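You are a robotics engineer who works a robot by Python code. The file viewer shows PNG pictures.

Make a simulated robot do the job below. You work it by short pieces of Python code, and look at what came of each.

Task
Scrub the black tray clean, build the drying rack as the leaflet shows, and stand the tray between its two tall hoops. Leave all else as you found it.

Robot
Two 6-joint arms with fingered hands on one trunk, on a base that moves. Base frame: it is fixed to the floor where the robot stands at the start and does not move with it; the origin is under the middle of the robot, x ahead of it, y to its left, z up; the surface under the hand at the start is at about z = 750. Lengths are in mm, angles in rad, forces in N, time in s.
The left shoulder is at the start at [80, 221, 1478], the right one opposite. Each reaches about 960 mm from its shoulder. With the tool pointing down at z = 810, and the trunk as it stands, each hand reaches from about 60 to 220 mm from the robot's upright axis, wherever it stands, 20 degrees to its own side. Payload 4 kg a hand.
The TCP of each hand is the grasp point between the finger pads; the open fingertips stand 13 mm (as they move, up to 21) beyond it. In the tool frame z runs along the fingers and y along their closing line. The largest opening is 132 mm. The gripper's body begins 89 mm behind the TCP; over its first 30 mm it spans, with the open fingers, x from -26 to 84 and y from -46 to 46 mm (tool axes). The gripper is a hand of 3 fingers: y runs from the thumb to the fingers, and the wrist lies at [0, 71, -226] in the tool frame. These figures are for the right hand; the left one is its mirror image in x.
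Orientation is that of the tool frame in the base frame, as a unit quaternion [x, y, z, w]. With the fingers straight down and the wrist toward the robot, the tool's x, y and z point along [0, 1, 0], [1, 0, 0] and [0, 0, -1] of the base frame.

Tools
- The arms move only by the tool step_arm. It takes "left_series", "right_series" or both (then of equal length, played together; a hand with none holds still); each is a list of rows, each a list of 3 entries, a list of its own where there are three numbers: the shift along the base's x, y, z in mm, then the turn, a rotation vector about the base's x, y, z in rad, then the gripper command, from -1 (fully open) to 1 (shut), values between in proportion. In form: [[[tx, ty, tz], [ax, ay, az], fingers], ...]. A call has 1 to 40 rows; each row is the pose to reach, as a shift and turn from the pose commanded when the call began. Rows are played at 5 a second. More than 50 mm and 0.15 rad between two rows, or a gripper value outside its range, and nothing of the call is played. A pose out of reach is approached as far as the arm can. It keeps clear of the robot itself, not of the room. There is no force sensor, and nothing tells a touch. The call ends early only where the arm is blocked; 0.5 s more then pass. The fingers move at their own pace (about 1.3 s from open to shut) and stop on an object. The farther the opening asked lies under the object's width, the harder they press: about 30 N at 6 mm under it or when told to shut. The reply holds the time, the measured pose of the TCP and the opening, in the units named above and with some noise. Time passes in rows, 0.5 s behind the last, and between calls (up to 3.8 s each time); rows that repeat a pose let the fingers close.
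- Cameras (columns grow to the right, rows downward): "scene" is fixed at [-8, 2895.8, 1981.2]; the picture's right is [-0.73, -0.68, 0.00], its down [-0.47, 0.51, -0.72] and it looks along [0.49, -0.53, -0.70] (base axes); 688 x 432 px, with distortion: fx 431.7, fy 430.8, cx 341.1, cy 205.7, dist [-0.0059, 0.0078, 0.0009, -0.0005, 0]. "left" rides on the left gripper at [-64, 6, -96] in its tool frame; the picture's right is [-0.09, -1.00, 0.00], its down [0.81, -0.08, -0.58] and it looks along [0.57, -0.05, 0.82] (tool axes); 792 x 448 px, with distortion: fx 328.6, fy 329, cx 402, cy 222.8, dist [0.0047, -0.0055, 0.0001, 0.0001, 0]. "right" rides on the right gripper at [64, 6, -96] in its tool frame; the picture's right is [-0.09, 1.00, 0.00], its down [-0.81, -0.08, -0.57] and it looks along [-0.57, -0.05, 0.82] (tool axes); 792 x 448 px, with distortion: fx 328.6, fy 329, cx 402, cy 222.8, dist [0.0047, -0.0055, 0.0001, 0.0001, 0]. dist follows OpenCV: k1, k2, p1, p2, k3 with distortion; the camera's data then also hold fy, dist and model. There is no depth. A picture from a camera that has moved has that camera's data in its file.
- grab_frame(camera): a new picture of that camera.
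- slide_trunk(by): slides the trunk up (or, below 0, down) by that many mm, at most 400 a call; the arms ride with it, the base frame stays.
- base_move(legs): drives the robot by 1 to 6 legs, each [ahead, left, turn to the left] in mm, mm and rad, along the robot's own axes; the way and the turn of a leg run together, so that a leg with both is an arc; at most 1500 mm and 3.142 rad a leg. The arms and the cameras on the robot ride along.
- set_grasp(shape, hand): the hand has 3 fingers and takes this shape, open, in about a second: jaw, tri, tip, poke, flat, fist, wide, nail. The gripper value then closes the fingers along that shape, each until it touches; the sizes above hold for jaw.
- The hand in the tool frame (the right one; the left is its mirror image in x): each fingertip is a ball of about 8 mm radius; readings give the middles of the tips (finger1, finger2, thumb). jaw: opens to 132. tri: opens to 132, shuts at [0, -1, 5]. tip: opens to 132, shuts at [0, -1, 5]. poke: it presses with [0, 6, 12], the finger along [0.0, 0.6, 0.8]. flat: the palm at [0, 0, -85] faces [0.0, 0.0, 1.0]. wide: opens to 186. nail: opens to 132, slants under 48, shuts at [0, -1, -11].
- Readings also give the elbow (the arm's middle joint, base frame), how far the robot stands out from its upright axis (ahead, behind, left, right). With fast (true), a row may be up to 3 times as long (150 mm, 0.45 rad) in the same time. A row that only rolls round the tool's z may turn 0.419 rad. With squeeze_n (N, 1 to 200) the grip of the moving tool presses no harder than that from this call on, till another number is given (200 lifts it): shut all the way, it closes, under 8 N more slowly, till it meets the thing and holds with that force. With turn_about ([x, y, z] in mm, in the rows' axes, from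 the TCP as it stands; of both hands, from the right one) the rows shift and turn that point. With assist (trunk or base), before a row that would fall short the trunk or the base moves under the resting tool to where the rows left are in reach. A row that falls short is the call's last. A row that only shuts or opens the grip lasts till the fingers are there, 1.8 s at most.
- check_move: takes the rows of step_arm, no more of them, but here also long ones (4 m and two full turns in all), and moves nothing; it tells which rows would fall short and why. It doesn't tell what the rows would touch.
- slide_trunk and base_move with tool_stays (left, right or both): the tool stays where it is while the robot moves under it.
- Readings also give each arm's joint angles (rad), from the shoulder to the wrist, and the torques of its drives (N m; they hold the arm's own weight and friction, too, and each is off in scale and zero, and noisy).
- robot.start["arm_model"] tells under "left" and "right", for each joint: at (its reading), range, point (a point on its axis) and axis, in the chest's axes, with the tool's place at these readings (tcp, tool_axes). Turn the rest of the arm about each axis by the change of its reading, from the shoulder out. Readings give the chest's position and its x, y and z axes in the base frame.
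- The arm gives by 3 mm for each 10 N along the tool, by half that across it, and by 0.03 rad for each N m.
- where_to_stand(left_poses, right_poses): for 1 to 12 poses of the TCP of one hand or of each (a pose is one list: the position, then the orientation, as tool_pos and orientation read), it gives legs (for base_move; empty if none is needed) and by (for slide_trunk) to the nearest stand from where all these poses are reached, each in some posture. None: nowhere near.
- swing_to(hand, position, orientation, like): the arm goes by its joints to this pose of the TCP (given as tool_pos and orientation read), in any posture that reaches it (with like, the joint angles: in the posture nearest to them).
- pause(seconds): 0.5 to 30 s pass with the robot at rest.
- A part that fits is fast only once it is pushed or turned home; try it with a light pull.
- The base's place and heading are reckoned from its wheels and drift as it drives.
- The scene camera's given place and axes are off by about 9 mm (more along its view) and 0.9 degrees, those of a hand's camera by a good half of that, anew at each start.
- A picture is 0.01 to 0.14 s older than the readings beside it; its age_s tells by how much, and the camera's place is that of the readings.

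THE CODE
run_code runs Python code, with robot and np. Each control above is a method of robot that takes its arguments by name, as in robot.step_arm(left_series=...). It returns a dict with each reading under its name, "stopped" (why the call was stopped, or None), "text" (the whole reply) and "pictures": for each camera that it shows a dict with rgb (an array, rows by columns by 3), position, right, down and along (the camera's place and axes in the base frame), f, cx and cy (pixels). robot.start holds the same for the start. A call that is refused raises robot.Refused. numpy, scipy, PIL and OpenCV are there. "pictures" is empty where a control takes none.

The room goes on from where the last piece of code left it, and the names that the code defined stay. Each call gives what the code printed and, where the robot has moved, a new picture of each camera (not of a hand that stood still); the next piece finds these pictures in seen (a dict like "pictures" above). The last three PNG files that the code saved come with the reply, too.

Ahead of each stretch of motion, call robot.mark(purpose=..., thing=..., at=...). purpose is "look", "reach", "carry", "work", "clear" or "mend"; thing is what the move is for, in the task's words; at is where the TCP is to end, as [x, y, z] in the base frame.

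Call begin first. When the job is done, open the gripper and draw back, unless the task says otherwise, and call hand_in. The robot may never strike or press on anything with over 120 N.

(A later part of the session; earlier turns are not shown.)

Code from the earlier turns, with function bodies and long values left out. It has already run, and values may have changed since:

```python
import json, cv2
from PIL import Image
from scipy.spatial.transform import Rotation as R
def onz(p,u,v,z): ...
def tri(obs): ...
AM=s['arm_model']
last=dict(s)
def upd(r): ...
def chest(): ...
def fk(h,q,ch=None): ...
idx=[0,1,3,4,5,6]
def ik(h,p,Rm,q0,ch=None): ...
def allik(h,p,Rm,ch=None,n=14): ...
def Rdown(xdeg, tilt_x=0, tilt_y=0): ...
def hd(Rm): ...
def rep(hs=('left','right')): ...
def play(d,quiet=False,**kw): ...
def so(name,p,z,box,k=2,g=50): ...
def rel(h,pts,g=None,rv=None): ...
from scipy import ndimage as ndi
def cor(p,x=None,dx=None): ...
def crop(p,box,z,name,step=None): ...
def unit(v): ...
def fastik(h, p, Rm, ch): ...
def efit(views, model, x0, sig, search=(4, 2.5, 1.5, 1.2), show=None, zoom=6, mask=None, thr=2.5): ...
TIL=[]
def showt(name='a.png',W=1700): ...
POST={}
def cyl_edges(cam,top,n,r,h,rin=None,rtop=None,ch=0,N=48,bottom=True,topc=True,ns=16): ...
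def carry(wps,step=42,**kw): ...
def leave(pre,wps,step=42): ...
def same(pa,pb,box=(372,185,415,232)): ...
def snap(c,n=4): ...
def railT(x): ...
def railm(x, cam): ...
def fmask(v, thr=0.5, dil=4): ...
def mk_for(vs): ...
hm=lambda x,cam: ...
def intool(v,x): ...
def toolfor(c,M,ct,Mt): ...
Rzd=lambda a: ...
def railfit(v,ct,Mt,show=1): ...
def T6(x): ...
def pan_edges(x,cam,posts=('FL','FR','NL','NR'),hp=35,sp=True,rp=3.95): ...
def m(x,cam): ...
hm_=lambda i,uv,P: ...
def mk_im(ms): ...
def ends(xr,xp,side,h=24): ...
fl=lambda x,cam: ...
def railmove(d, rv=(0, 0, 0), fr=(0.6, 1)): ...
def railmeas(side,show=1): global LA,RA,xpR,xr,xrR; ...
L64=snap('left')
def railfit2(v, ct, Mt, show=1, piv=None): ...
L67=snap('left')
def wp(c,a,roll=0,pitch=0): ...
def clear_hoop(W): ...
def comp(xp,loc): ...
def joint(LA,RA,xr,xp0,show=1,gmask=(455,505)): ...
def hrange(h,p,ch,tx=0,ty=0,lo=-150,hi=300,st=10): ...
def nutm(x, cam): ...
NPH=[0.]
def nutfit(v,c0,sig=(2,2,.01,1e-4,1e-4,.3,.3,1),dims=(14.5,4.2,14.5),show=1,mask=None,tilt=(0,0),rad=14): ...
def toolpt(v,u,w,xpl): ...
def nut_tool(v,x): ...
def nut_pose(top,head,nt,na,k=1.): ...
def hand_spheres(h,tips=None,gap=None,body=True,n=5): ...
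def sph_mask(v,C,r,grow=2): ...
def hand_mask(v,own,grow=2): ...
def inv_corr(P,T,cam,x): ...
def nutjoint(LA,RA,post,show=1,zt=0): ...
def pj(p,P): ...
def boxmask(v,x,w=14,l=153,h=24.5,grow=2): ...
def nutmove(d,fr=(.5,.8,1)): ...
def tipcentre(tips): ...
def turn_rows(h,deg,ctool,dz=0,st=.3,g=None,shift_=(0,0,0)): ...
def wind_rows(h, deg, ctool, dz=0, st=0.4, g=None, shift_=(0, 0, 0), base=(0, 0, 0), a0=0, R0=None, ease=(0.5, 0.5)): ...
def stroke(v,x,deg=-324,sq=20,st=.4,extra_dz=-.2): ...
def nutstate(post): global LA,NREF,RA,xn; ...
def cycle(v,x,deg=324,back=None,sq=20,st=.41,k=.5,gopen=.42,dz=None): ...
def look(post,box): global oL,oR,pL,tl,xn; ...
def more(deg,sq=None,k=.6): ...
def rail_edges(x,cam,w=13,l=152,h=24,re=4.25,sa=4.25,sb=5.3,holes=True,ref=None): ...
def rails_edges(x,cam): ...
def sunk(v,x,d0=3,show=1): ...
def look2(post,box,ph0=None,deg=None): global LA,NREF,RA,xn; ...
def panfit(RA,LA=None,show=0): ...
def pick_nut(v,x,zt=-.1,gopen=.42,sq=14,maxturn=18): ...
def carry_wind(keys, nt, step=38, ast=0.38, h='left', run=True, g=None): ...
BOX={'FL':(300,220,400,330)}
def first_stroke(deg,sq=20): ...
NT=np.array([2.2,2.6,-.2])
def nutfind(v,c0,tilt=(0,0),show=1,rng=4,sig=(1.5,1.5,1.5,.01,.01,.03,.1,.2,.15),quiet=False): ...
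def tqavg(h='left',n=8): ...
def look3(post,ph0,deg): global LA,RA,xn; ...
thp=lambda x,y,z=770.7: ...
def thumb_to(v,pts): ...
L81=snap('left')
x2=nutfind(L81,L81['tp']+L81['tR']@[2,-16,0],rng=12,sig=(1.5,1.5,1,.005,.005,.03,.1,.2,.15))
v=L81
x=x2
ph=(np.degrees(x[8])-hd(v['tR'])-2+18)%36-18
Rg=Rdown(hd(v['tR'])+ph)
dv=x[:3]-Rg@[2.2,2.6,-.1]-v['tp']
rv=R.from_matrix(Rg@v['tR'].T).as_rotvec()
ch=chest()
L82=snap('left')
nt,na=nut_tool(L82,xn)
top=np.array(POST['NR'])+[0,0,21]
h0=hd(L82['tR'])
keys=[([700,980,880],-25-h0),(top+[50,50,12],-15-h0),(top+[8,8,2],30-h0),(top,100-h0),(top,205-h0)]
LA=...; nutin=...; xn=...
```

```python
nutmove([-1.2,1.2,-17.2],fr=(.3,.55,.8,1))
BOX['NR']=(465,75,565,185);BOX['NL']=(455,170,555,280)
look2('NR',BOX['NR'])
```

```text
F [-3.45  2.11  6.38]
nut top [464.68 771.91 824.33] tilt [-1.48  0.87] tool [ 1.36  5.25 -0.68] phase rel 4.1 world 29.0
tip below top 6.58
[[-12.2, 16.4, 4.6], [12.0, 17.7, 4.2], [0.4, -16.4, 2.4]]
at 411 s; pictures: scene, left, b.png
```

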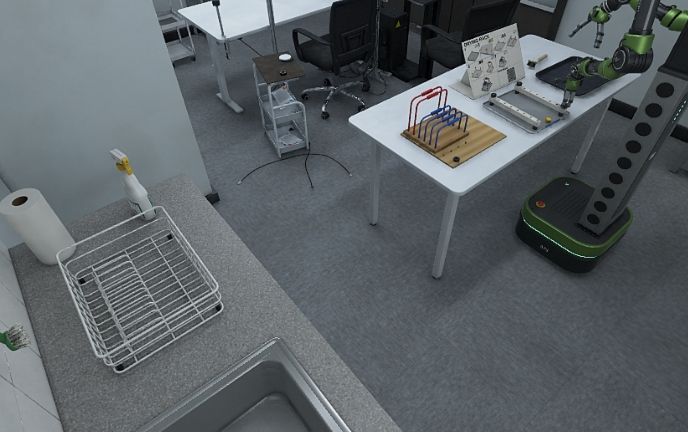

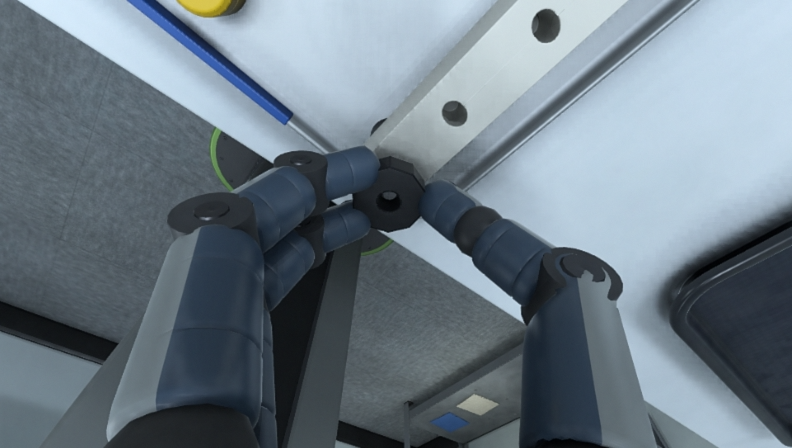

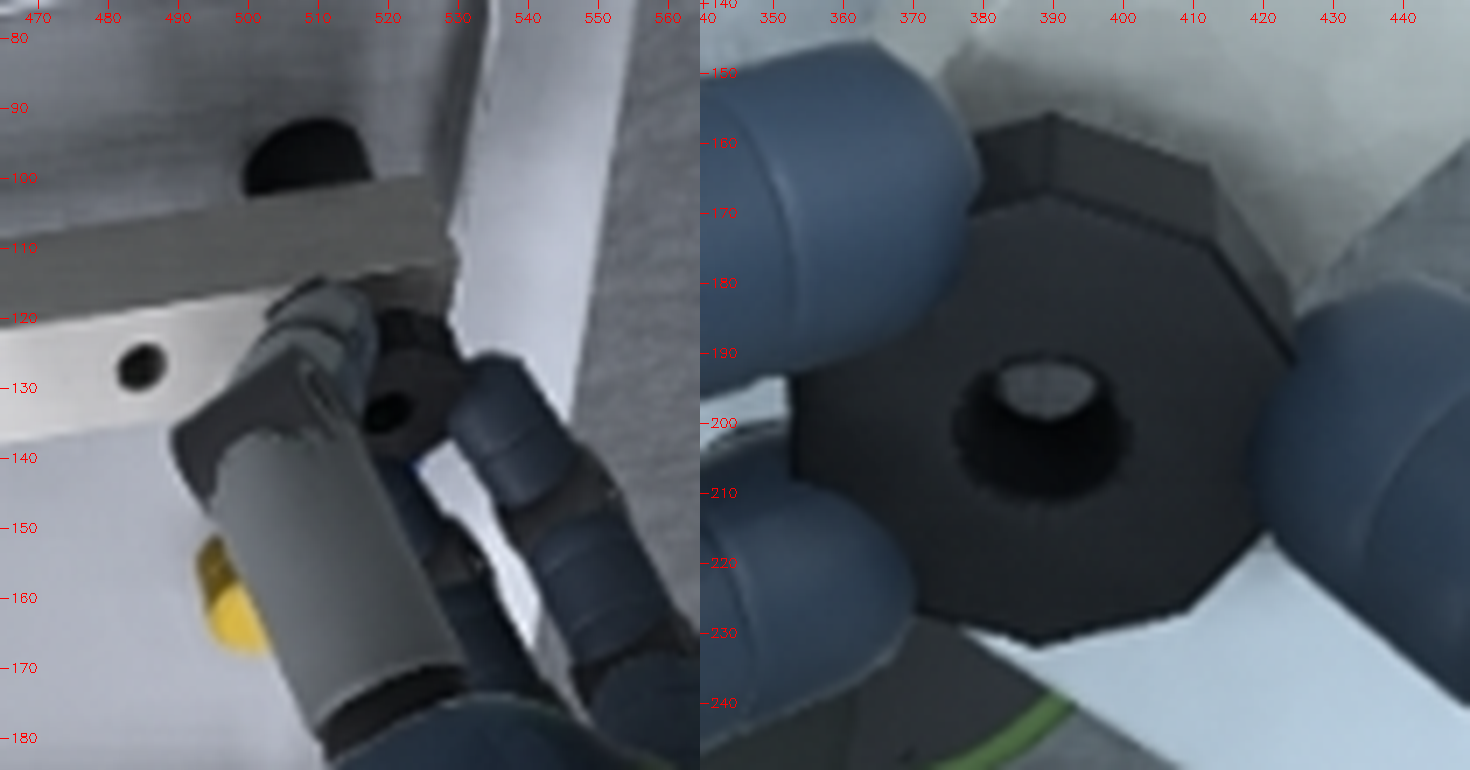

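```python
robot.mark(purpose='work',thing='nut',at=[466.,773.,818.])
CT=np.array([1.1,4.4,4.]);first_stroke(333);CT=np.array([1.8,2.2,4.]);look2('NR',BOX['NR'])
if abs(LA['tR'].T@(xn[:3]-LA['tp'])-NT).max()<3.6 and sunk(LA,xn,show=0)<6:
    cycle(LA,xn,k=.85);look2('NR',BOX['NR'])
```

```text
left [469.1 769.9 822.4] head -127.8 z [0.002, -0.004, -1.0] gap 19.4 q [-0.845, -0.403, 0.0, 1.536, -0.459, -0.508, -2.466] tq [-0.22, -0.36, -0.53, 4.92, 0.22, 0.09, -0.09]
nut top [463.63 771.3  823.76] tilt [-0.07 -0.73] tool [ 0.75  5.22 -1.53] phase rel 4.0 world 20.1
tip below top 5.41
[[-12.3, 15.0, 4.3], [12.6, 16.5, 3.0], [0.8, -15.3, 3.2]]
left [467.6 772.8 820.6] head -127.9 z [-0.001, -0.003, -1.0] gap 20.8 q [-0.84, -0.408, 0.0, 1.536, -0.456, -0.499, -2.473] tq [-0.09, 0.59, -0.75, 6.61, -0.33, 0.2, -0.24]
nut top [465.32 771.86 822.32] tilt [ 0.98 -0.79] tool [ 2.87  2.31 -1.37] phase rel 7.8 world 23.8
tip below top 4.45
[[-12.4, 15.1, 4.5], [11.8, 17.3, 4.3], [-0.3, -18.1, 3.2]]
at 424 s; pictures: scene, left, b.png
```

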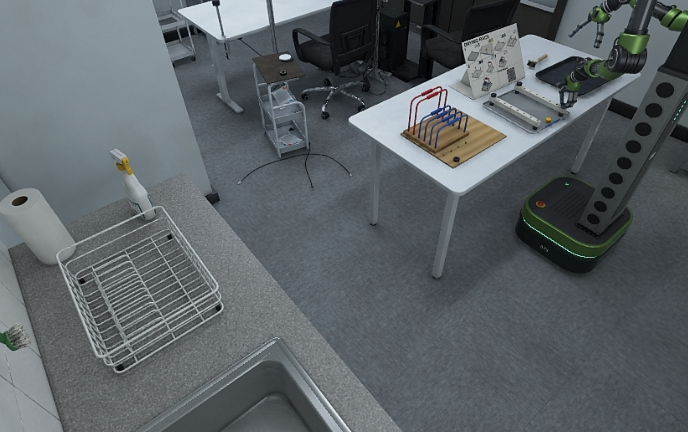

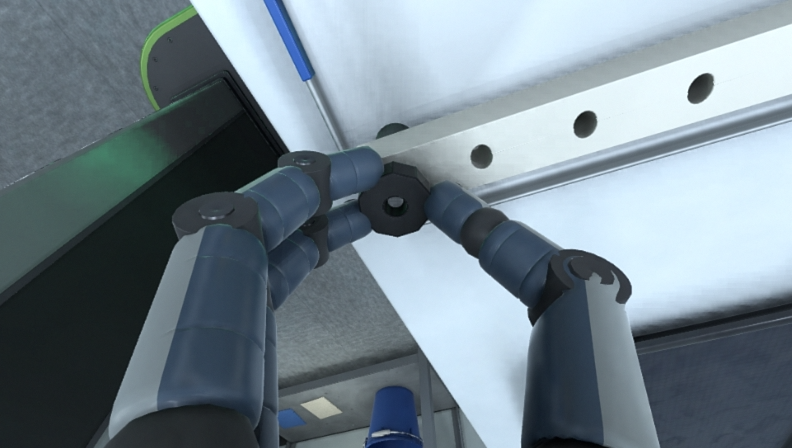

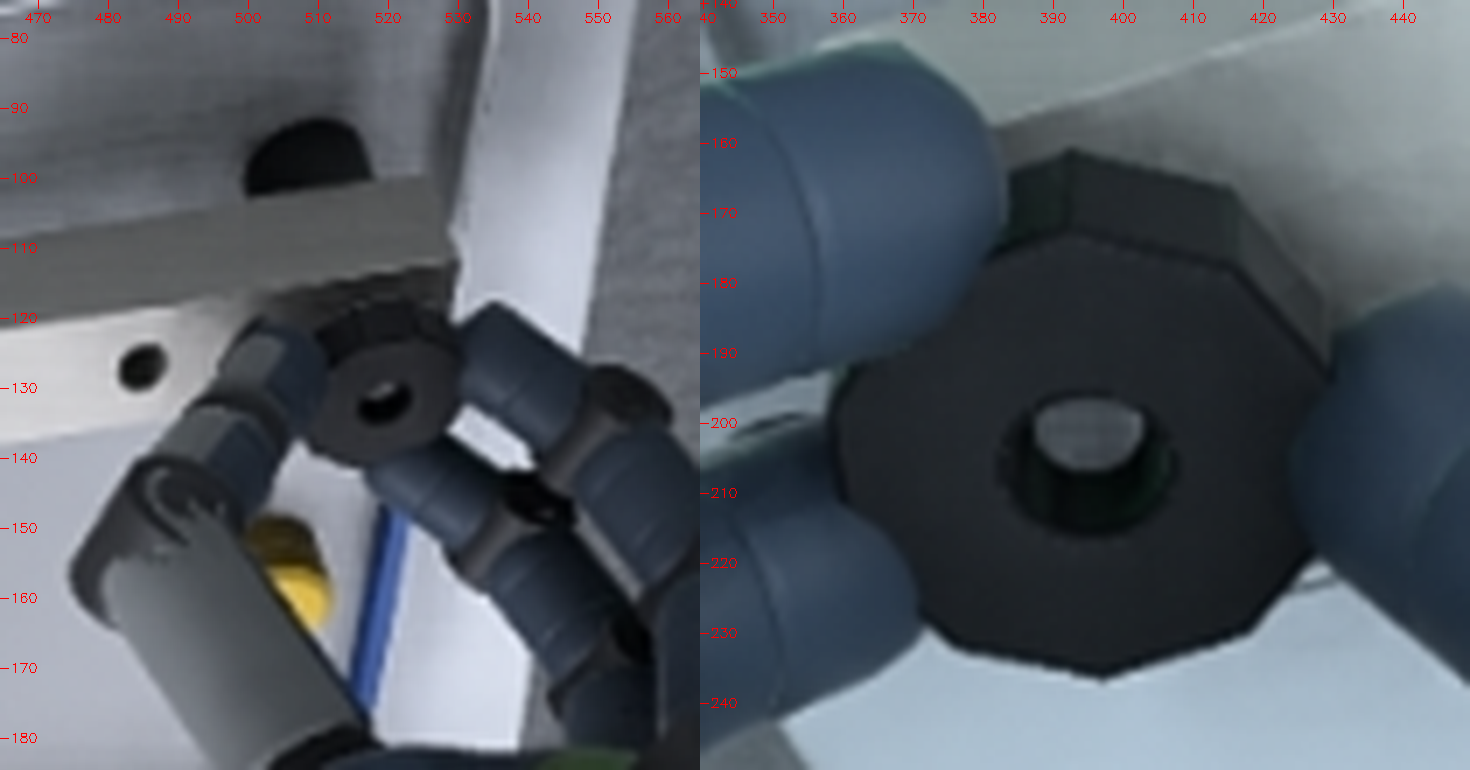

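```python
TOT=333+320
def cyc(post,deg=None,sq=20):
    global TOT
    ph=(np.degrees(xn[8])-hd(LA['tR'])-2+18)%36-18;back=324+np.clip(ph,-8,8) if deg is None else 36*np.ceil((deg+10-ph)/36)+ph
    if back>335: back-=36 if deg is not None and back-36>=deg else back-335
    deg=back if deg is None else deg;ph0=np.degrees(xn[8]);cycle(LA,xn,deg=deg,back=back,sq=sq);look3(post,ph0,deg)
    sl=(deg-(ph0-np.degrees(xn[8]))+9)%36-9;TOT+=deg-sl;print('back %.0f turn %.0f lag %.1f total %.0f'%(back,deg,sl,TOT))
for i in range(2):
    cyc('NR')
    if abs(LA['tR'].T@(xn[:3]-LA['tp'])-NT).max()>3: break
```

```text
left [467.9 772.5 820.2] head -127.8 z [-0.001, 0.002, -1.0] gap 21.6 q [-0.846, -0.407, 0.0, 1.532, -0.466, -0.506, -2.459] tq [-0.43, -0.23, -0.61, 5.87, 0.26, 0.2, -0.03]
nut top [464.17 771.2  820.57] tilt [ 0.1  -0.42] tool [ 2.97  2.74 -0.4 ] phase rel 9.2 world 25.4
tip below top 3.34 nut turned -1.5 (mod 36), hand 329.8 [[-11.5, 15.6, 4.8], [12.0, 17.0, 4.8], [-0.3, -18.1, 3.2]]
back 330 turn 330 lag 7.3 total 975
left [468.8 773.5 820.3] head -127.9 z [0.002, -0.004, -1.0] gap 22.1 q [-0.841, -0.408, 0.0, 1.531, -0.468, -0.496, -2.459] tq [-0.69, -0.21, -0.76, 5.14, 0.3, 0.19, -0.02]
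nut top [464.36 770.97 819.64] tilt [-0.05 -0.08] tool [ 3.22  2.05 -0.74] phase rel 35.9 world 16.0
tip below top 1.93 nut turned 9.4 (mod 36), hand 331.2 [[-11.7, 15.1, 4.5], [12.4, 17.9, 4.4], [-0.3, -18.1, 3.2]]
back 331 turn 331 lag -2.2 total 1309
at 443 s; pictures: scene, b.png
```

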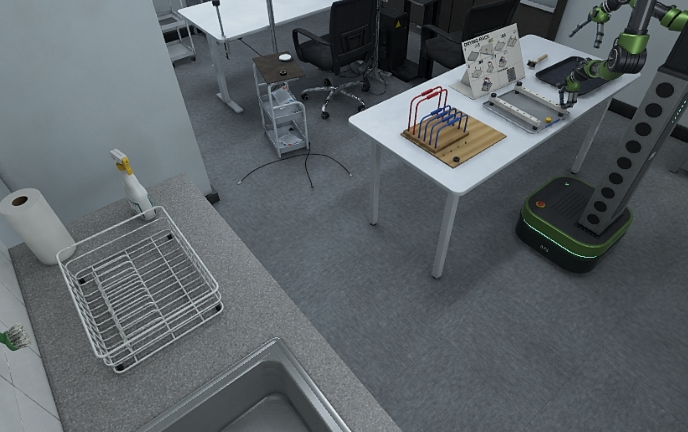

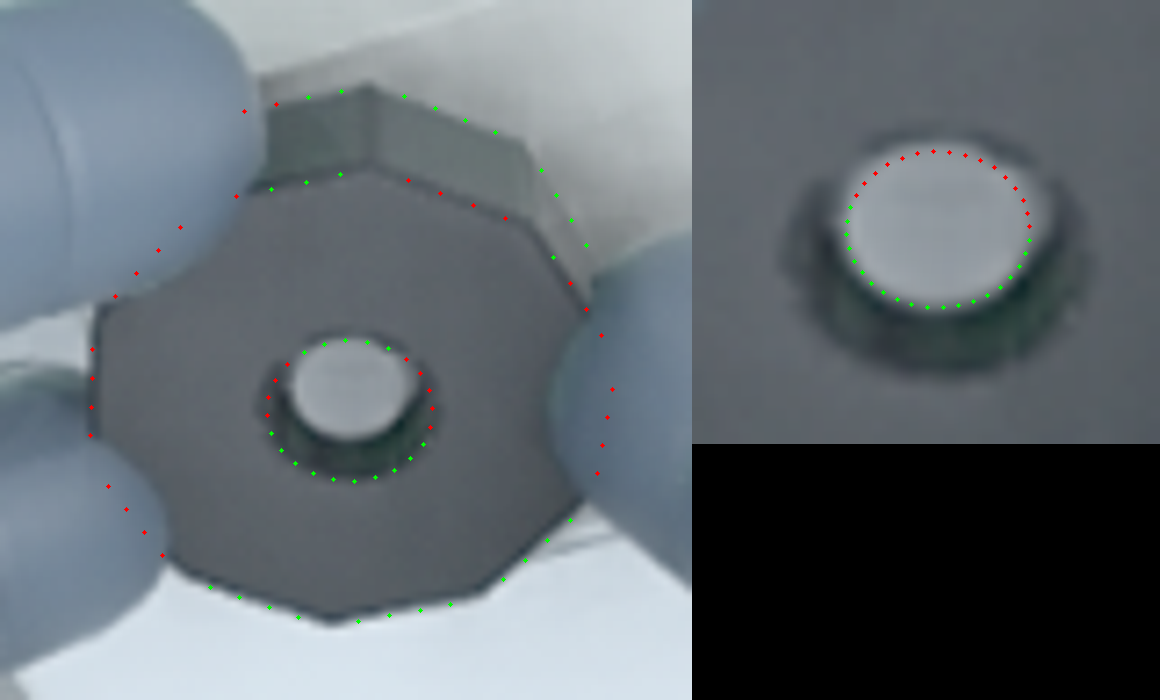

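```python
ph0=np.degrees(xn[8]);cycle(LA,xn,deg=270,back=322,sq=22);look3('NR',ph0,270);print('lag',(270-(ph0-np.degrees(xn[8]))+4)%36-4)
```

```text
left [467.8 775.  818.7] head -75.6 z [-0.003, 0.002, -1.0] gap 20.8 q [-1.035, -0.293, 0.0, 1.452, -0.759, -1.18, -1.386] tq [-1.82, 2.56, -0.15, 5.78, -0.34, 0.09, -0.29]
nut top [466.14 771.33 819.51] tilt [ 0.43 -0.56] tool [ 2.95  2.54 -0.1 ] phase rel 13.0 world 9.3
tip below top 1.52 nut turned 6.6 (mod 36), hand 270.0 [[-12.1, 15.3, 3.7], [11.8, 18.5, 4.4], [0.1, -16.7, 2.9]]
lag 11.366223094961867
at 452 s; pictures: scene, left, b.png
```

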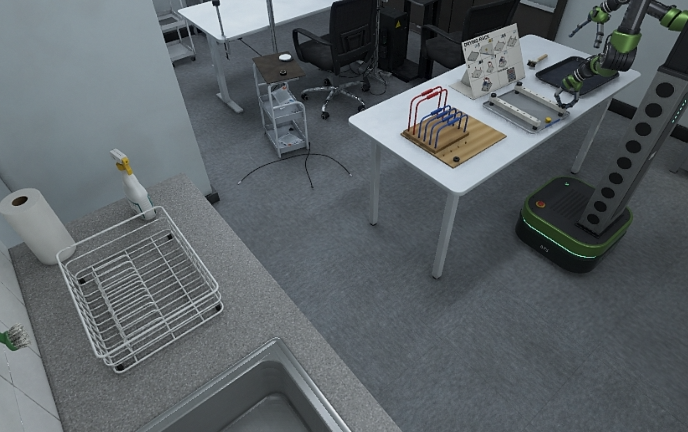

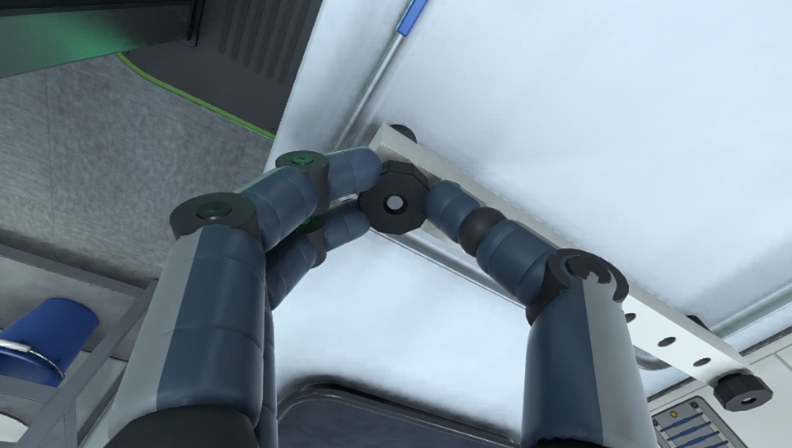

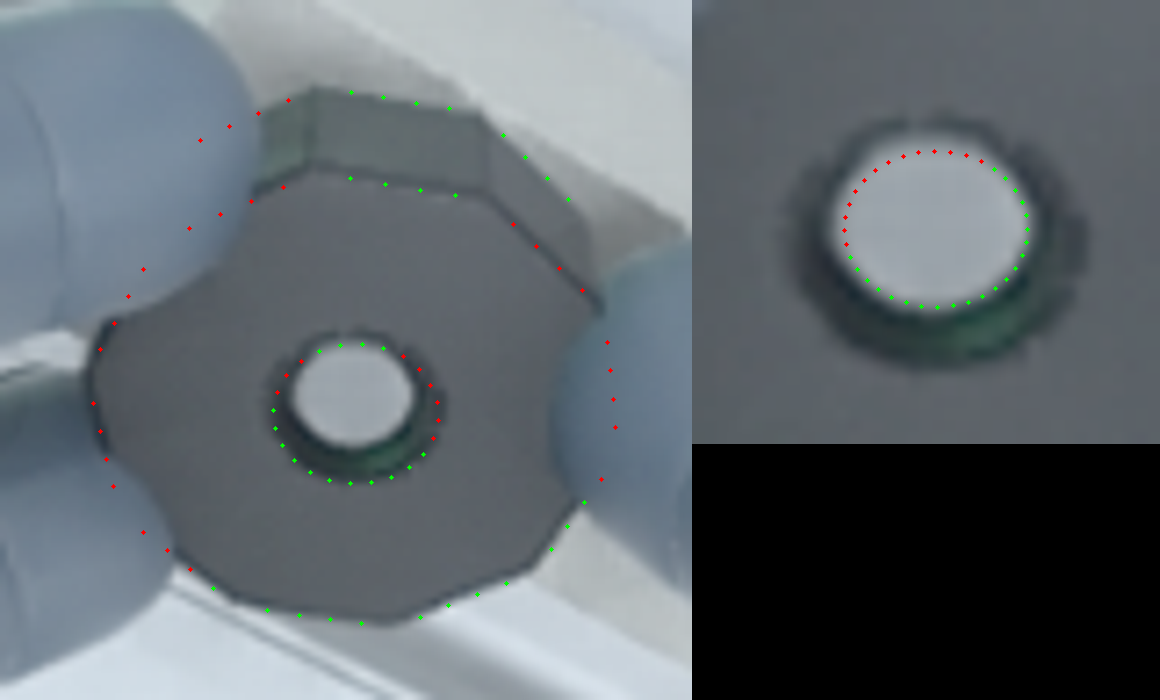

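```python
ph0=more(26,k=0);look3('NR',ph0,26)
```

```text
left [469.  777.9 820.8] head -101.3 z [0.002, 0.004, -1.0] gap 20.1 q [-0.979, -0.367, 0.0, 1.503, -0.773, -0.845, -1.758] tq [-3.13, 5.21, -0.06, 8.21, 0.51, 1.95, 0.15]
nut top [463.33 770.98 820.7 ] tilt [-0.25 -0.74] tool [ 6.21  2.9  -0.25] phase rel 1.7 world 8.4
tip below top 1.42 nut turned 0.9 (mod 36), hand 26.0 [[-11.7, 11.9, 3.7], [12.4, 18.9, 4.8], [0.1, -16.7, 2.9]]
at 453 s; pictures: scene, left, b.png
```

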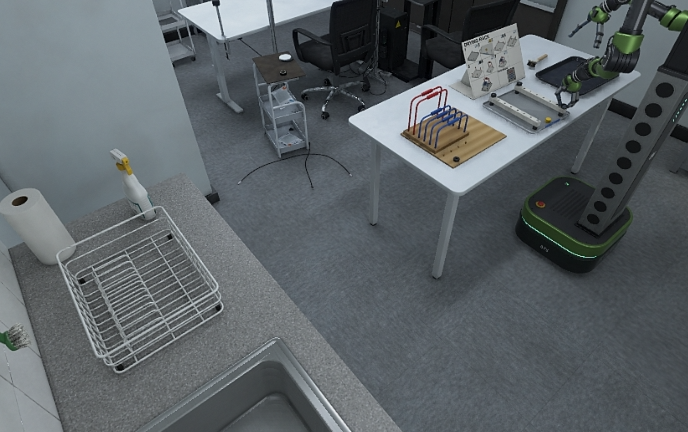

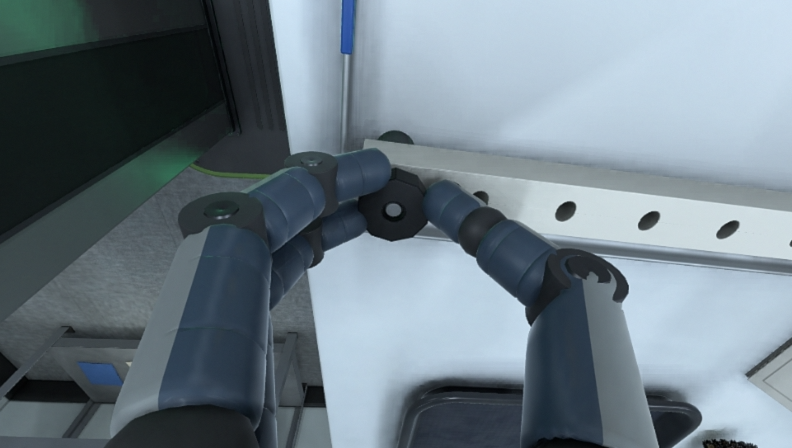

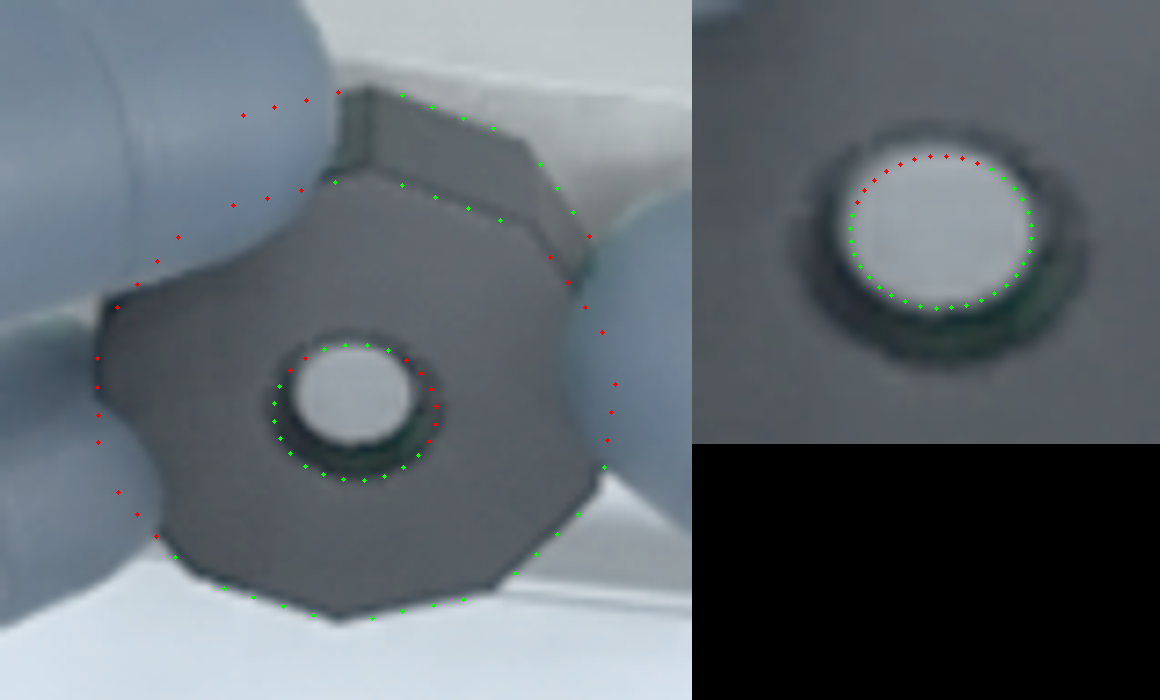

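```python
DONE=['FR','FL','NR'];TIL.clear()
x4=nutfind(L67,[663,1412,775.5],rng=12,sig=(3,3,.1,.005,.005,.03,.1,.2,.15),show=0);x4b=nutfind(L64,[663,1412,775.5],rng=12,sig=(3,3,.1,.005,.005,.03,.1,.2,.15),show=0)
n4=(x4[:3]+x4b[:3])/2;Rn=Rdown(-8);e=n4+[0,0,36+124]-Rn@[2.2,2.6,0]
robot.mark(purpose='clear',thing='nut',at=[470.,776.,856.])
play({'left_series':[[[0,0,0],[0,0,0],.55],[[0,0,0],[0,0,0],.38],[[0,0,14],[0,0,.04],.38],[[6,8,36],[0,0,.15],.38]]},quiet=True);snap('left')
robot.mark(purpose='reach',thing='nut',at=list(map(float,n4)))
carry([([560,980,885],Rdown(-55),.38),([620,1220,920],Rdown(-22),.38),(e,Rn,.38)],step=46)
upd(robot.slide_trunk(by=-124));rep(['left']);L83=snap('left');TIL.clear()
xn=nutfind(L83,n4,rng=8,sig=(1.5,1.5,1,.005,.005,.03,.1,.2,.15));showt('a.png')
```

```text
nut top [ 660.37 1400.15  775.49] tilt [-0.04  0.09] tool [244.47 -42.67 118.79] phase rel 1.6 world 7.3
nut top [ 666.79 1424.89  775.48] tilt [0.01 0.25] tool [208.15 -77.28  36.23] phase rel 13.5 world 21.5
left [ 660.2 1414.2  935.9] head -8.1 z [-0.002, -0.006, -1.0] gap 40.8 q [1.009, 0.372, 0.0, 1.045, -0.475, -0.867, -2.356] tq [-0.58, 14.88, -0.42, 6.82, -0.21, 0.13, -0.08]
left [ 660.9 1415.5  811.3] head -8.3 z [-0.002, -0.004, -1.0] gap 40.8 q [1.009, 0.372, 0.0, 1.045, -0.476, -0.866, -2.354] tq [-1.12, 16.12, 0.01, 5.94, -0.14, 0.05, -0.06]
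nut top [ 667.83 1419.52  775.73] tilt [-0.  0.] tool [ 8.73 -4.19 36.94] phase rel 13.1 world 4.8
at 461 s; pictures: scene, right, left, a.png
```

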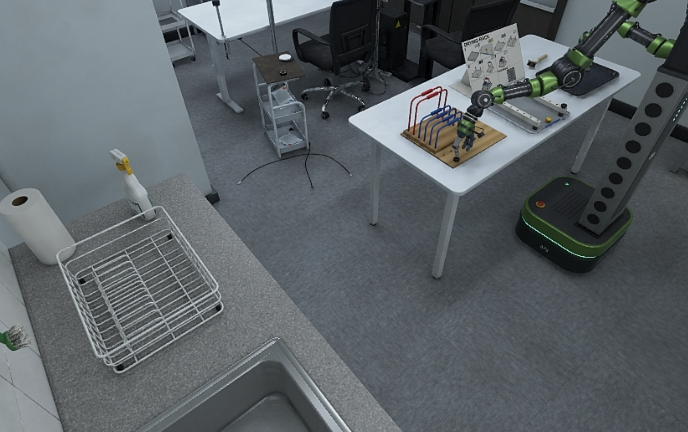

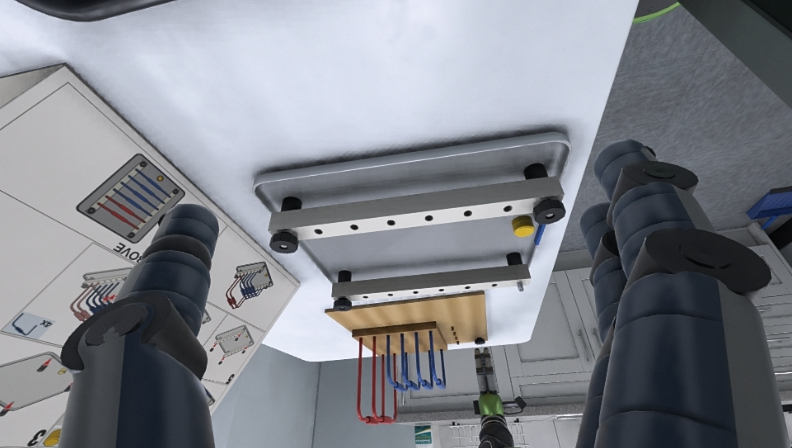

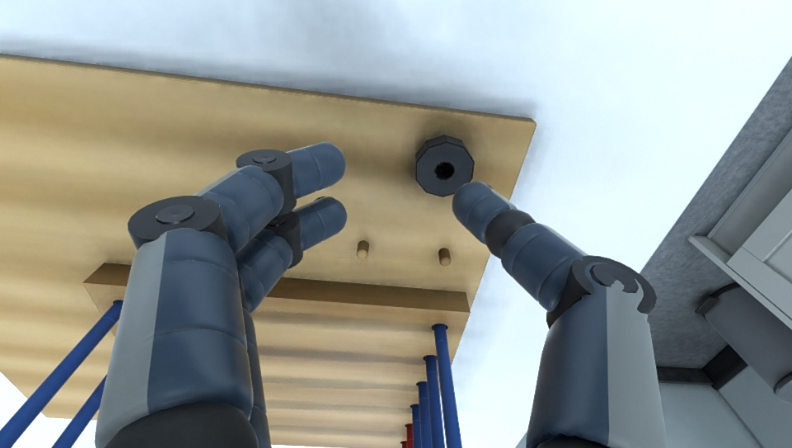

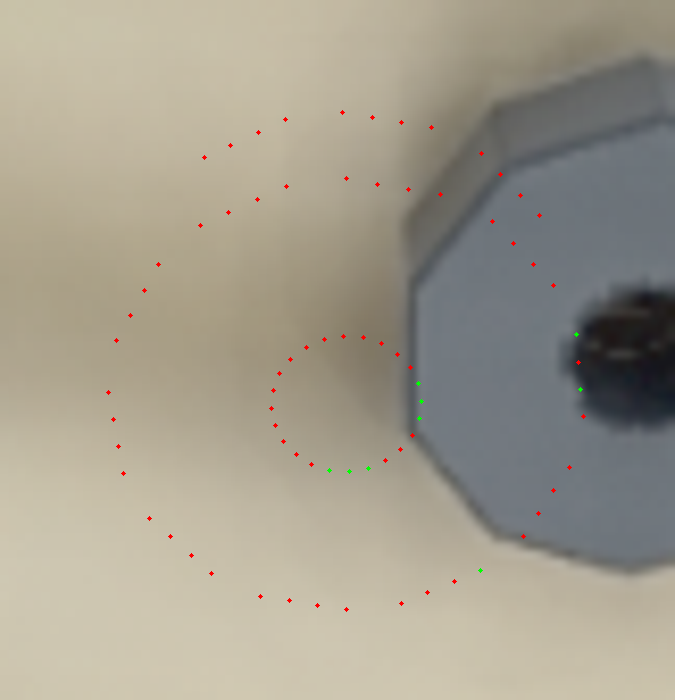

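```python
TIL.clear();c0=onz(cor(L83),444.5,170.5,775.6);xn=nutfind(L83,c0,rng=3,sig=(1.5,1.5,1,.005,.005,.03,.1,.2,.15));showt('a.png')
ch=chest();print('           '+''.join('%-5d'%a for a in range(-150,300,50)));print('           '+hrange('left',[*xn[:2],775],ch))
```

```text
nut top [ 665.32 1437.01  776.89] tilt [0.11 0.14] tool [  3.73 -21.13  35.72] phase rel 5.7 world 33.4
           -150 -100 -50  0    50   100  150  200  250  
           ......#####.######........................###
at 461 s; pictures: a.png
```

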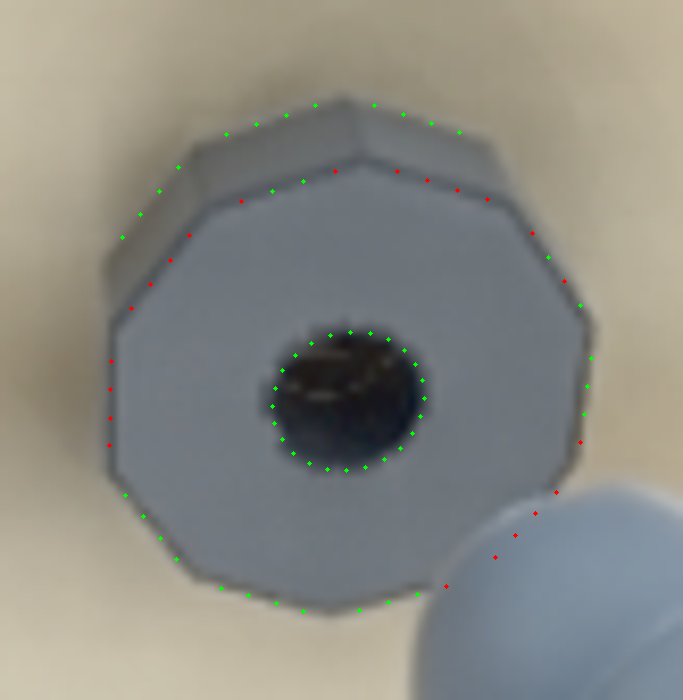

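```python
v=L83;x=xn;ph=(np.degrees(x[8])-hd(v['tR'])-2+18)%36-18;Rg=Rdown(hd(v['tR'])+ph)
dv=x[:3]-Rg@[2.2,2.6,.2]-v['tp'];rv=R.from_matrix(Rg@v['tR'].T).as_rotvec()
pts=[np.r_[dv[:2]*a,dv[2]*b] for a,b in[(.7,.28),(1,.68),(1,.95),(1,1),(1,1)]]
dd=rel('left',pts,g=[.4,.42,.42,.57,1],rv=[rv*.5,rv,rv,rv,rv]);t=robot.check_move(**dd)['text'];print(t[:200])
assert t.startswith('every')
play(dd,squeeze_n=14);print(last['left_fingertips'])
robot.mark(purpose='carry',thing='nut',at=[512.,967.,825.])
upd(robot.slide_trunk(by=124));L84=snap('left');TIL.clear();NREF=None;xn=nutin(L84);showt('a.png')
nt,na=nut_tool(L84,xn);print(nt,np.degrees(na[:2]));top=np.array(POST['NL'])+[0,0,21];h0=hd(L84['tR'])
keys=[([590,1220,880],15-h0),(top+[18,60,10],45-h0),(top+[3,8,2],90-h0),(top,150-h0),(top,255-h0)]
if np.abs(nt-NT).max()<4 and carry_wind(keys,nt,step=46):
    NREF=(nt,na);LA=snap('left');RA=snap('right');TIL.clear();xn,pL,oL,tl,oR=nutjoint(LA,RA,'NL');showt('b.png')
```

```text
every row is in reach
left fingertips at the last pose, as now bent (base frame): [[651.0, 1410.0, 771.0], [675.0, 1410.0, 771.0], [667.0, 1468.0, 772.0]]
left [ 666.5 1438.9  774.1] head -4.6 z [0.0, 0.004, -1.0] gap 21.2 q [1.021, 0.517, 0.0, 0.698, -0.618, -0.712, -2.142] tq [-0.7, 17.33, 0.0, 5.69, -0.04, -0.08, -0.08]
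[[-11.9, 17.9, 4.6], [12.1, 17.4, 5.1], [-0.2, -18.6, 3.3]]
nut top [ 664.25 1438.65  898.05] tilt [ 1.09 -2.82] tool [ 0.13  0.76 -0.01] phase rel 28.9 world 24.3
[ 0.13  0.76 -0.01] [1.21 2.59]
21 left hand would fall short: row 19, 20, 21 (row 19: the arm would meet the robot's body; short by 0.0 mm and 0.262 rad; another posture of the arm reaches the last pose; with assist the robot looks for a place from which the rows are in reach)
left fingertips
at 466 s; pictures: scene, right, left, a.png
```

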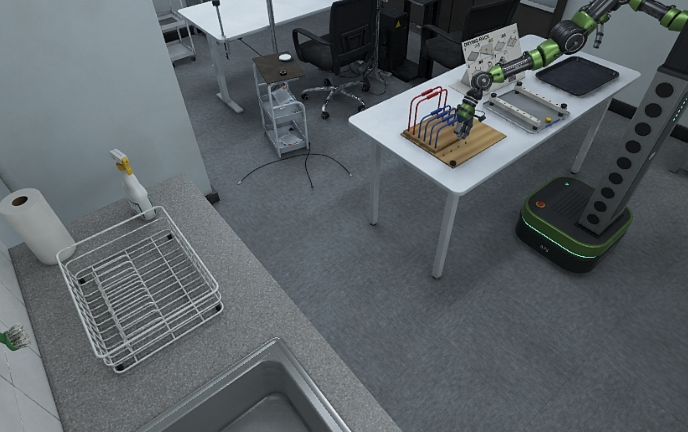

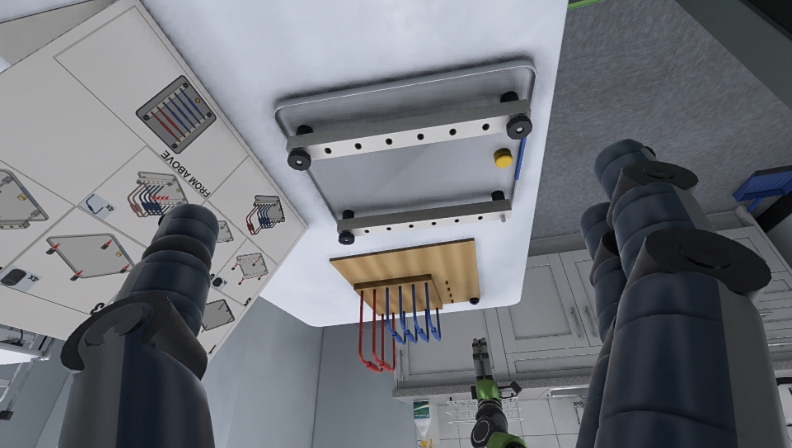

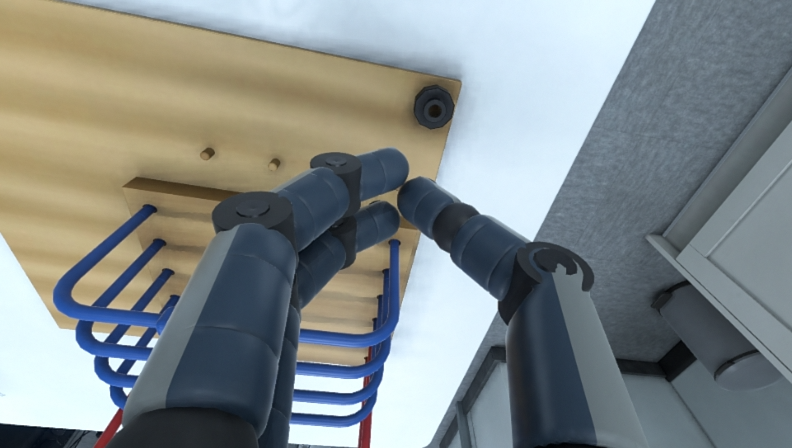

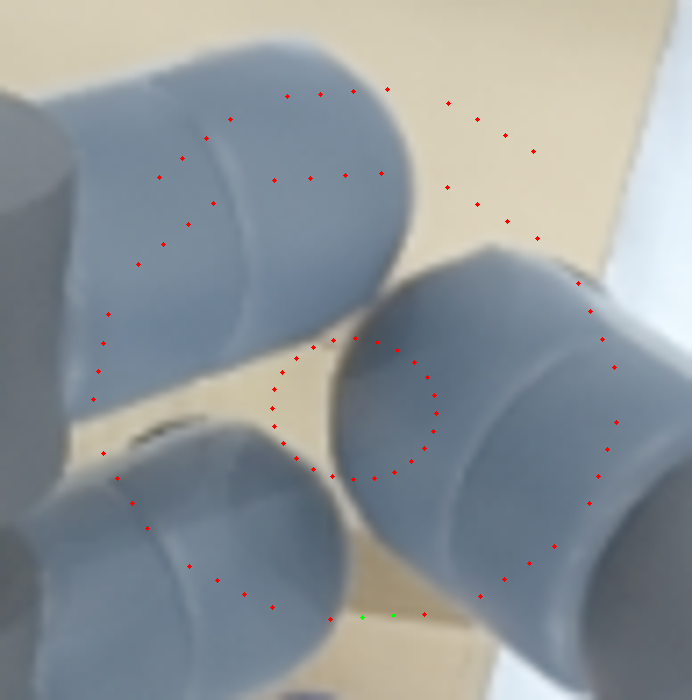

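```python
R72=snap('right');a=crop(L84,(400,70,470,140),10,None);b=crop(R72,(455,280,495,320),17.5,None);Image.fromarray(np.hstack([a,b])).save('a.png')
print(onz(cor(L84),435,111,774.5),L84['tp'],tri([(cor(L84),435,111),(cor(R72),474.5,302)]))
so('b.png',cor(L84),760.5,(620,760,1360,1480),7,10)
```

```text
[ 666.55 1464.01  774.5 ] [ 664.18 1439.41  898.05] (array([ 666.89, 1464.34,  771.79]), [np.float64(0.41680881216293153), np.float64(0.41680881216290866)])
at 466 s; pictures: a.png, b.png
```

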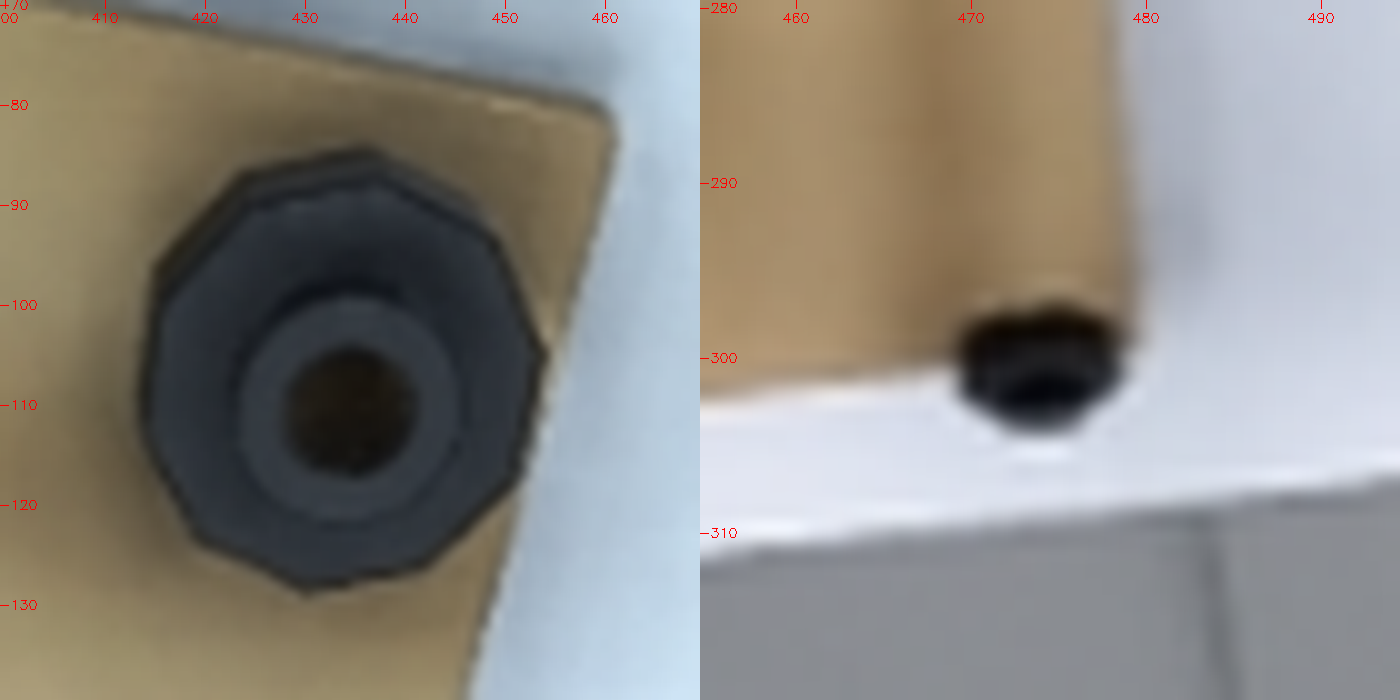

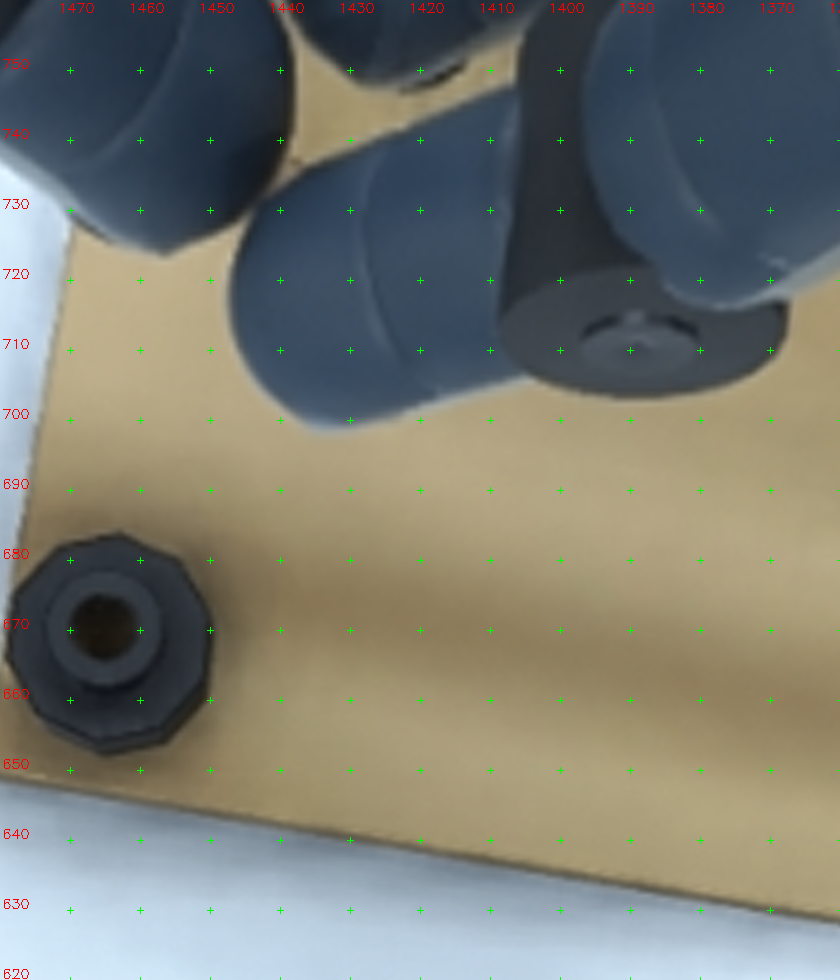

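```python
def simpath(h,wps,ch,q0=None,verbose=False,step=30,ast=.15,p0=None):
    q=np.array(last[h+'_joint angles']) if q0 is None else np.array(q0);p,Rm=(fk(h,q,ch)[:2]);rg=np.array(AM[h]['range']);worst=9;qs=[]
    for w in wps:
        p1=np.array(w[0],float);R1=w[1];rv=R.from_matrix(R1@Rm.T).as_rotvec();n=int(np.ceil(max(np.linalg.norm(p1-p)/step,np.linalg.norm(rv)/ast,1)))
        for t in np.arange(1,n+1)/n:
            qn,e=ik(h,p+(p1-p)*t,R.from_rotvec(rv*t).as_matrix()@Rm,q,ch)
            if e>1 or np.abs(qn-q).max()>.9: return None,qs
            q=qn;worst=min(worst,np.minimum(q-rg[:,0],rg[:,1]-q)[idx].min())
        qs.append(q);p,Rm=p1,R1
    return worst,qs
ch=chest();c145=(ch[0]+[0,0,1450-ch[0][2]],ch[1])
def Rside(phi,el=13,roll=0): return Rdown(phi+180,-(90-el))@Rzd(roll)
for roll in(17,-17): print(roll,Rside(40,13,roll)@[12,18.3,0],Rside(40,13,roll)@[0,-22,0])
for phi in(-20,10,40,70,100,130,160):
    print(phi,[np.round(q,2).tolist() for q in allik('left',[650,1270,775],Rside(phi,13,-17),c145,n=16)])
print(fastik('left',np.array([666,1464,770.]),Rdown(-5),c145))
```

```text
17 [-14.56  15.21  -5.97] [ 12.42 -17.05  -6.27]
-17 [-11.89   8.29 -16.39] [ 14.63 -15.19   6.27]
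-20 []
10 []
40 [[1.21, -0.02, 0.0, 0.8, -1.15, 1.2, 2.64], [1.21, -0.02, 0.0, 0.8, 1.99, -1.2, -0.5]]
70 [[0.7, -0.07, 0.0, 0.85, 0.03, 0.79, 1.92]]
100 [[0.39, 0.28, 0.0, 0.37, 0.96, 1.17, 1.42], [0.39, 0.28, 0.0, 0.37, -2.18, -1.17, -1.72]]
130 []
160 []
(array([ 1.05,  0.65,  0.  ,  0.48, -0.66, -0.63, -2.11]), np.float64(3.194168327679347e-12))
at 466 s; pictures: none, as the robot has not moved
```

```python
res=[]
for zt in(1450,1380,1300,1220):
    c_=(ch[0]+[0,0,zt-ch[0][2]],ch[1])
    for h0 in(-25,11):
        q0,e=fastik('left',np.array([666,1464,770.]),Rdown(h0),c_)
        if e>1: continue
        for pos in([640,1380,775],[630,1240,775]):
            for phi in range(-30,200,25):
                Rs=Rside(phi,13,17)
                w,qs=simpath('left',[([650,1430,820],Rdown(h0)),(np.array(pos)+[0,0,40],Rs),(pos,Rs)],c_,q0,step=60,ast=.2)
                if w is not None: res.append((round(np.degrees(R.from_matrix(Rs@Rdown(h0).T).magnitude())),zt,h0,pos,phi,round(w,2),np.round(qs[-1],2).tolist()))
for r_ in sorted(res)[:30]: print(r_)
```

```text
(77, 1300, -25, [630, 1240, 775], 170, np.float64(0.08), [0.48, 0.6, 0.0, 0.57, -1.09, -1.74, -2.72])
(81, 1380, -25, [630, 1240, 775], 145, np.float64(0.11), [0.37, 0.43, 0.0, 0.59, -1.24, -1.41, -2.69])
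(85, 1300, 11, [630, 1240, 775], 170, np.float64(0.11), [0.48, 0.6, 0.0, 0.57, -1.09, -1.74, -2.72])
(91, 1450, -25, [630, 1240, 775], 120, np.float64(0.16), [0.31, 0.27, 0.0, 0.58, -1.5, -1.08, -2.58])
(96, 1380, 11, [630, 1240, 775], 145, np.float64(0.12), [0.37, 0.43, 0.0, 0.59, -1.24, -1.41, -2.69])
(104, 1450, -25, [630, 1240, 775], 95, np.float64(0.05), [0.36, -0.06, 0.0, 1.02, -1.74, -0.69, -2.69])
(174, 1300, 11, [640, 1380, 775], 20, np.float64(0.0), [1.49, 0.12, 0.0, 1.3, 1.19, -1.63, -0.26])
(174, 1380, 11, [630, 1240, 775], 20, np.float64(0.12), [1.4, -0.17, 0.0, 1.37, 1.22, -1.47, -0.44])
(174, 1380, 11, [640, 1380, 775], 20, np.float64(0.23), [1.49, 0.23, 0.0, 0.91, 1.19, -1.53, -0.53])
at 466 s; pictures: none, as the robot has not moved
```

```python
def nutinv(x,cam):
    # x: centre of the head's upper face, tilt, R, collar r, head h, phase, collar h
    P,T=nutm(x[:9],cam);n=unit([x[3],x[4],1]);P=P.copy();P[52:]+=n*x[9];a,b=cyl_edges(cam,x[:3]+n*x[9],n,4.4,0,N=16)
    return np.vstack([P,a]),np.vstack([T,b])
def invfit(v,c0,ph0=None,tilt=(0,0),sig=(2,2,1,.005,.005,.03,.3,.2,.15,.4),show=1):
    hm=mk_im([hand_mask(v,v,2)]);cv=cor(v);im=cv2.GaussianBlur(np.sqrt(v['rgb'].astype(np.float32)/255),(0,0),.9);gm=np.sqrt((cv2.Sobel(im,-1,1,0)**2+cv2.Sobel(im,-1,0,1)**2).sum(2));res=[]
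    for ph in(np.linspace(0,np.pi/5,6,endpoint=False) if ph0 is None else [ph0]):
        NPH[0]=ph;x,sd=efit([v],nutinv,np.r_[c0,tilt,14.42,7.6,9.8,ph,4.5],sig,search=(4,3,2,1.2),mask=hm)
        q=pj(cv,nutinv(x,cv['position'])[0][:52]);res.append((np.sqrt(ndi.map_coordinates(gm,q.T[::-1],order=1)).sum(),ph,x))
    _,NPH[0],x=max(res,key=lambda t:t[0]);efit([v],nutinv,x,np.array(sig)*1e-3,search=(1.2,),mask=hm,show=show)
    print('head face',x[:3],'tilt',np.degrees(x[3:5]),'dims',x[[5,6,7,9]],'tool',v['tR'].T@(x[:3]-v['tp']),'phase rel %.1f world %.1f'%((np.degrees(x[8])-hd(v['tR']))%36,np.degrees(x[8])%36));return x
TIL.clear();xi=invfit(L84,[666.6,1464,770.2]);showt('a.png')
print('table edge',[onz(cor(L84),*uv,752.5) for uv in[(655,3),(600,103),(520,265)]])
c141=(ch[0]+[0,0,1410-ch[0][2]],ch[1])
Rs=Rside(135,13,17);ps=np.array([630,1222,776.])
for h0 in(-30,-20,-10):
    q0,e=fastik('left',np.array([666,1464,770.]),Rdown(h0,0,3),c141);w,qs=simpath('left',[([655,1440,815],Rdown(h0,0,3)),(ps+[0,0,30],Rs),(ps,Rs)],c141,q0);print(h0,e,np.round(q0,2),w,np.round(qs[-1],2) if qs else None)
S=hand_spheres('left',gap=22);W_=ps+S[:,:3]@Rs.T;low=W_[:,2]-S[:,3];print(np.c_[W_,low][np.argsort(low)[:8]]);print(fk('left',qs[-1],c141)[2])
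```

```text
head face [ 665.94 1463.43  771.5 ] tilt [0.04 0.02] dims [14.44  7.49  9.85  4.38] tool [  0.05 -23.79 126.6 ] phase rel 32.9 world 28.3
table edge [array([ 602.25, 1604.22,  752.5 ]), array([ 665.46, 1590.9 ,  752.5 ]), array([ 829.  , 1566.43,  752.5 ])]
-30 7.67545859323918e-08 [ 1.1   0.54  0.    0.81 -0.09 -0.71 -2.99] 2.691897567963508e-06 [ 0.29  0.35  0.    0.62 -1.3  -1.32 -2.67]
-20 5.185690119088302e-13 [ 1.09  0.55  0.    0.8  -0.26 -0.74 -2.71] 0.17918031201867501 [ 0.29  0.35  0.    0.62 -1.3  -1.32 -2.67]
-10 4.856549438247758e-13 [ 1.07  0.57  0.    0.77 -0.41 -0.79 -2.45] 0.17918031193778017 [ 0.29  0.35  0.    0.62 -1.3  -1.32 -2.67]
[[ 612.53 1209.49  768.96  760.66]
 [ 641.68 1236.69  769.66  761.36]
 [ 647.63 1233.95  770.36  761.76]
 [ 653.58 1231.21  771.07  762.17]
 [ 695.19 1219.33  773.21  762.21]
 [ 695.19 1219.33  773.21  762.21]
 [ 687.76 1220.93  773.03  762.4 ]
 [ 659.53 1228.47  771.78  762.58]]
[array([ 312.86,  965.4 , 1514.02]), array([ 312.99,  965.42, 1410.42]), array([ 351.23,  970.63, 1304.79]), array([ 475.77,  987.33, 1071.19]), array([544.06, 996.55, 978.11]), array([ 734.33, 1022.03,  846.89]), array([ 729.92, 1087.32,  822.03])]
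at 466 s; pictures: a.png
```

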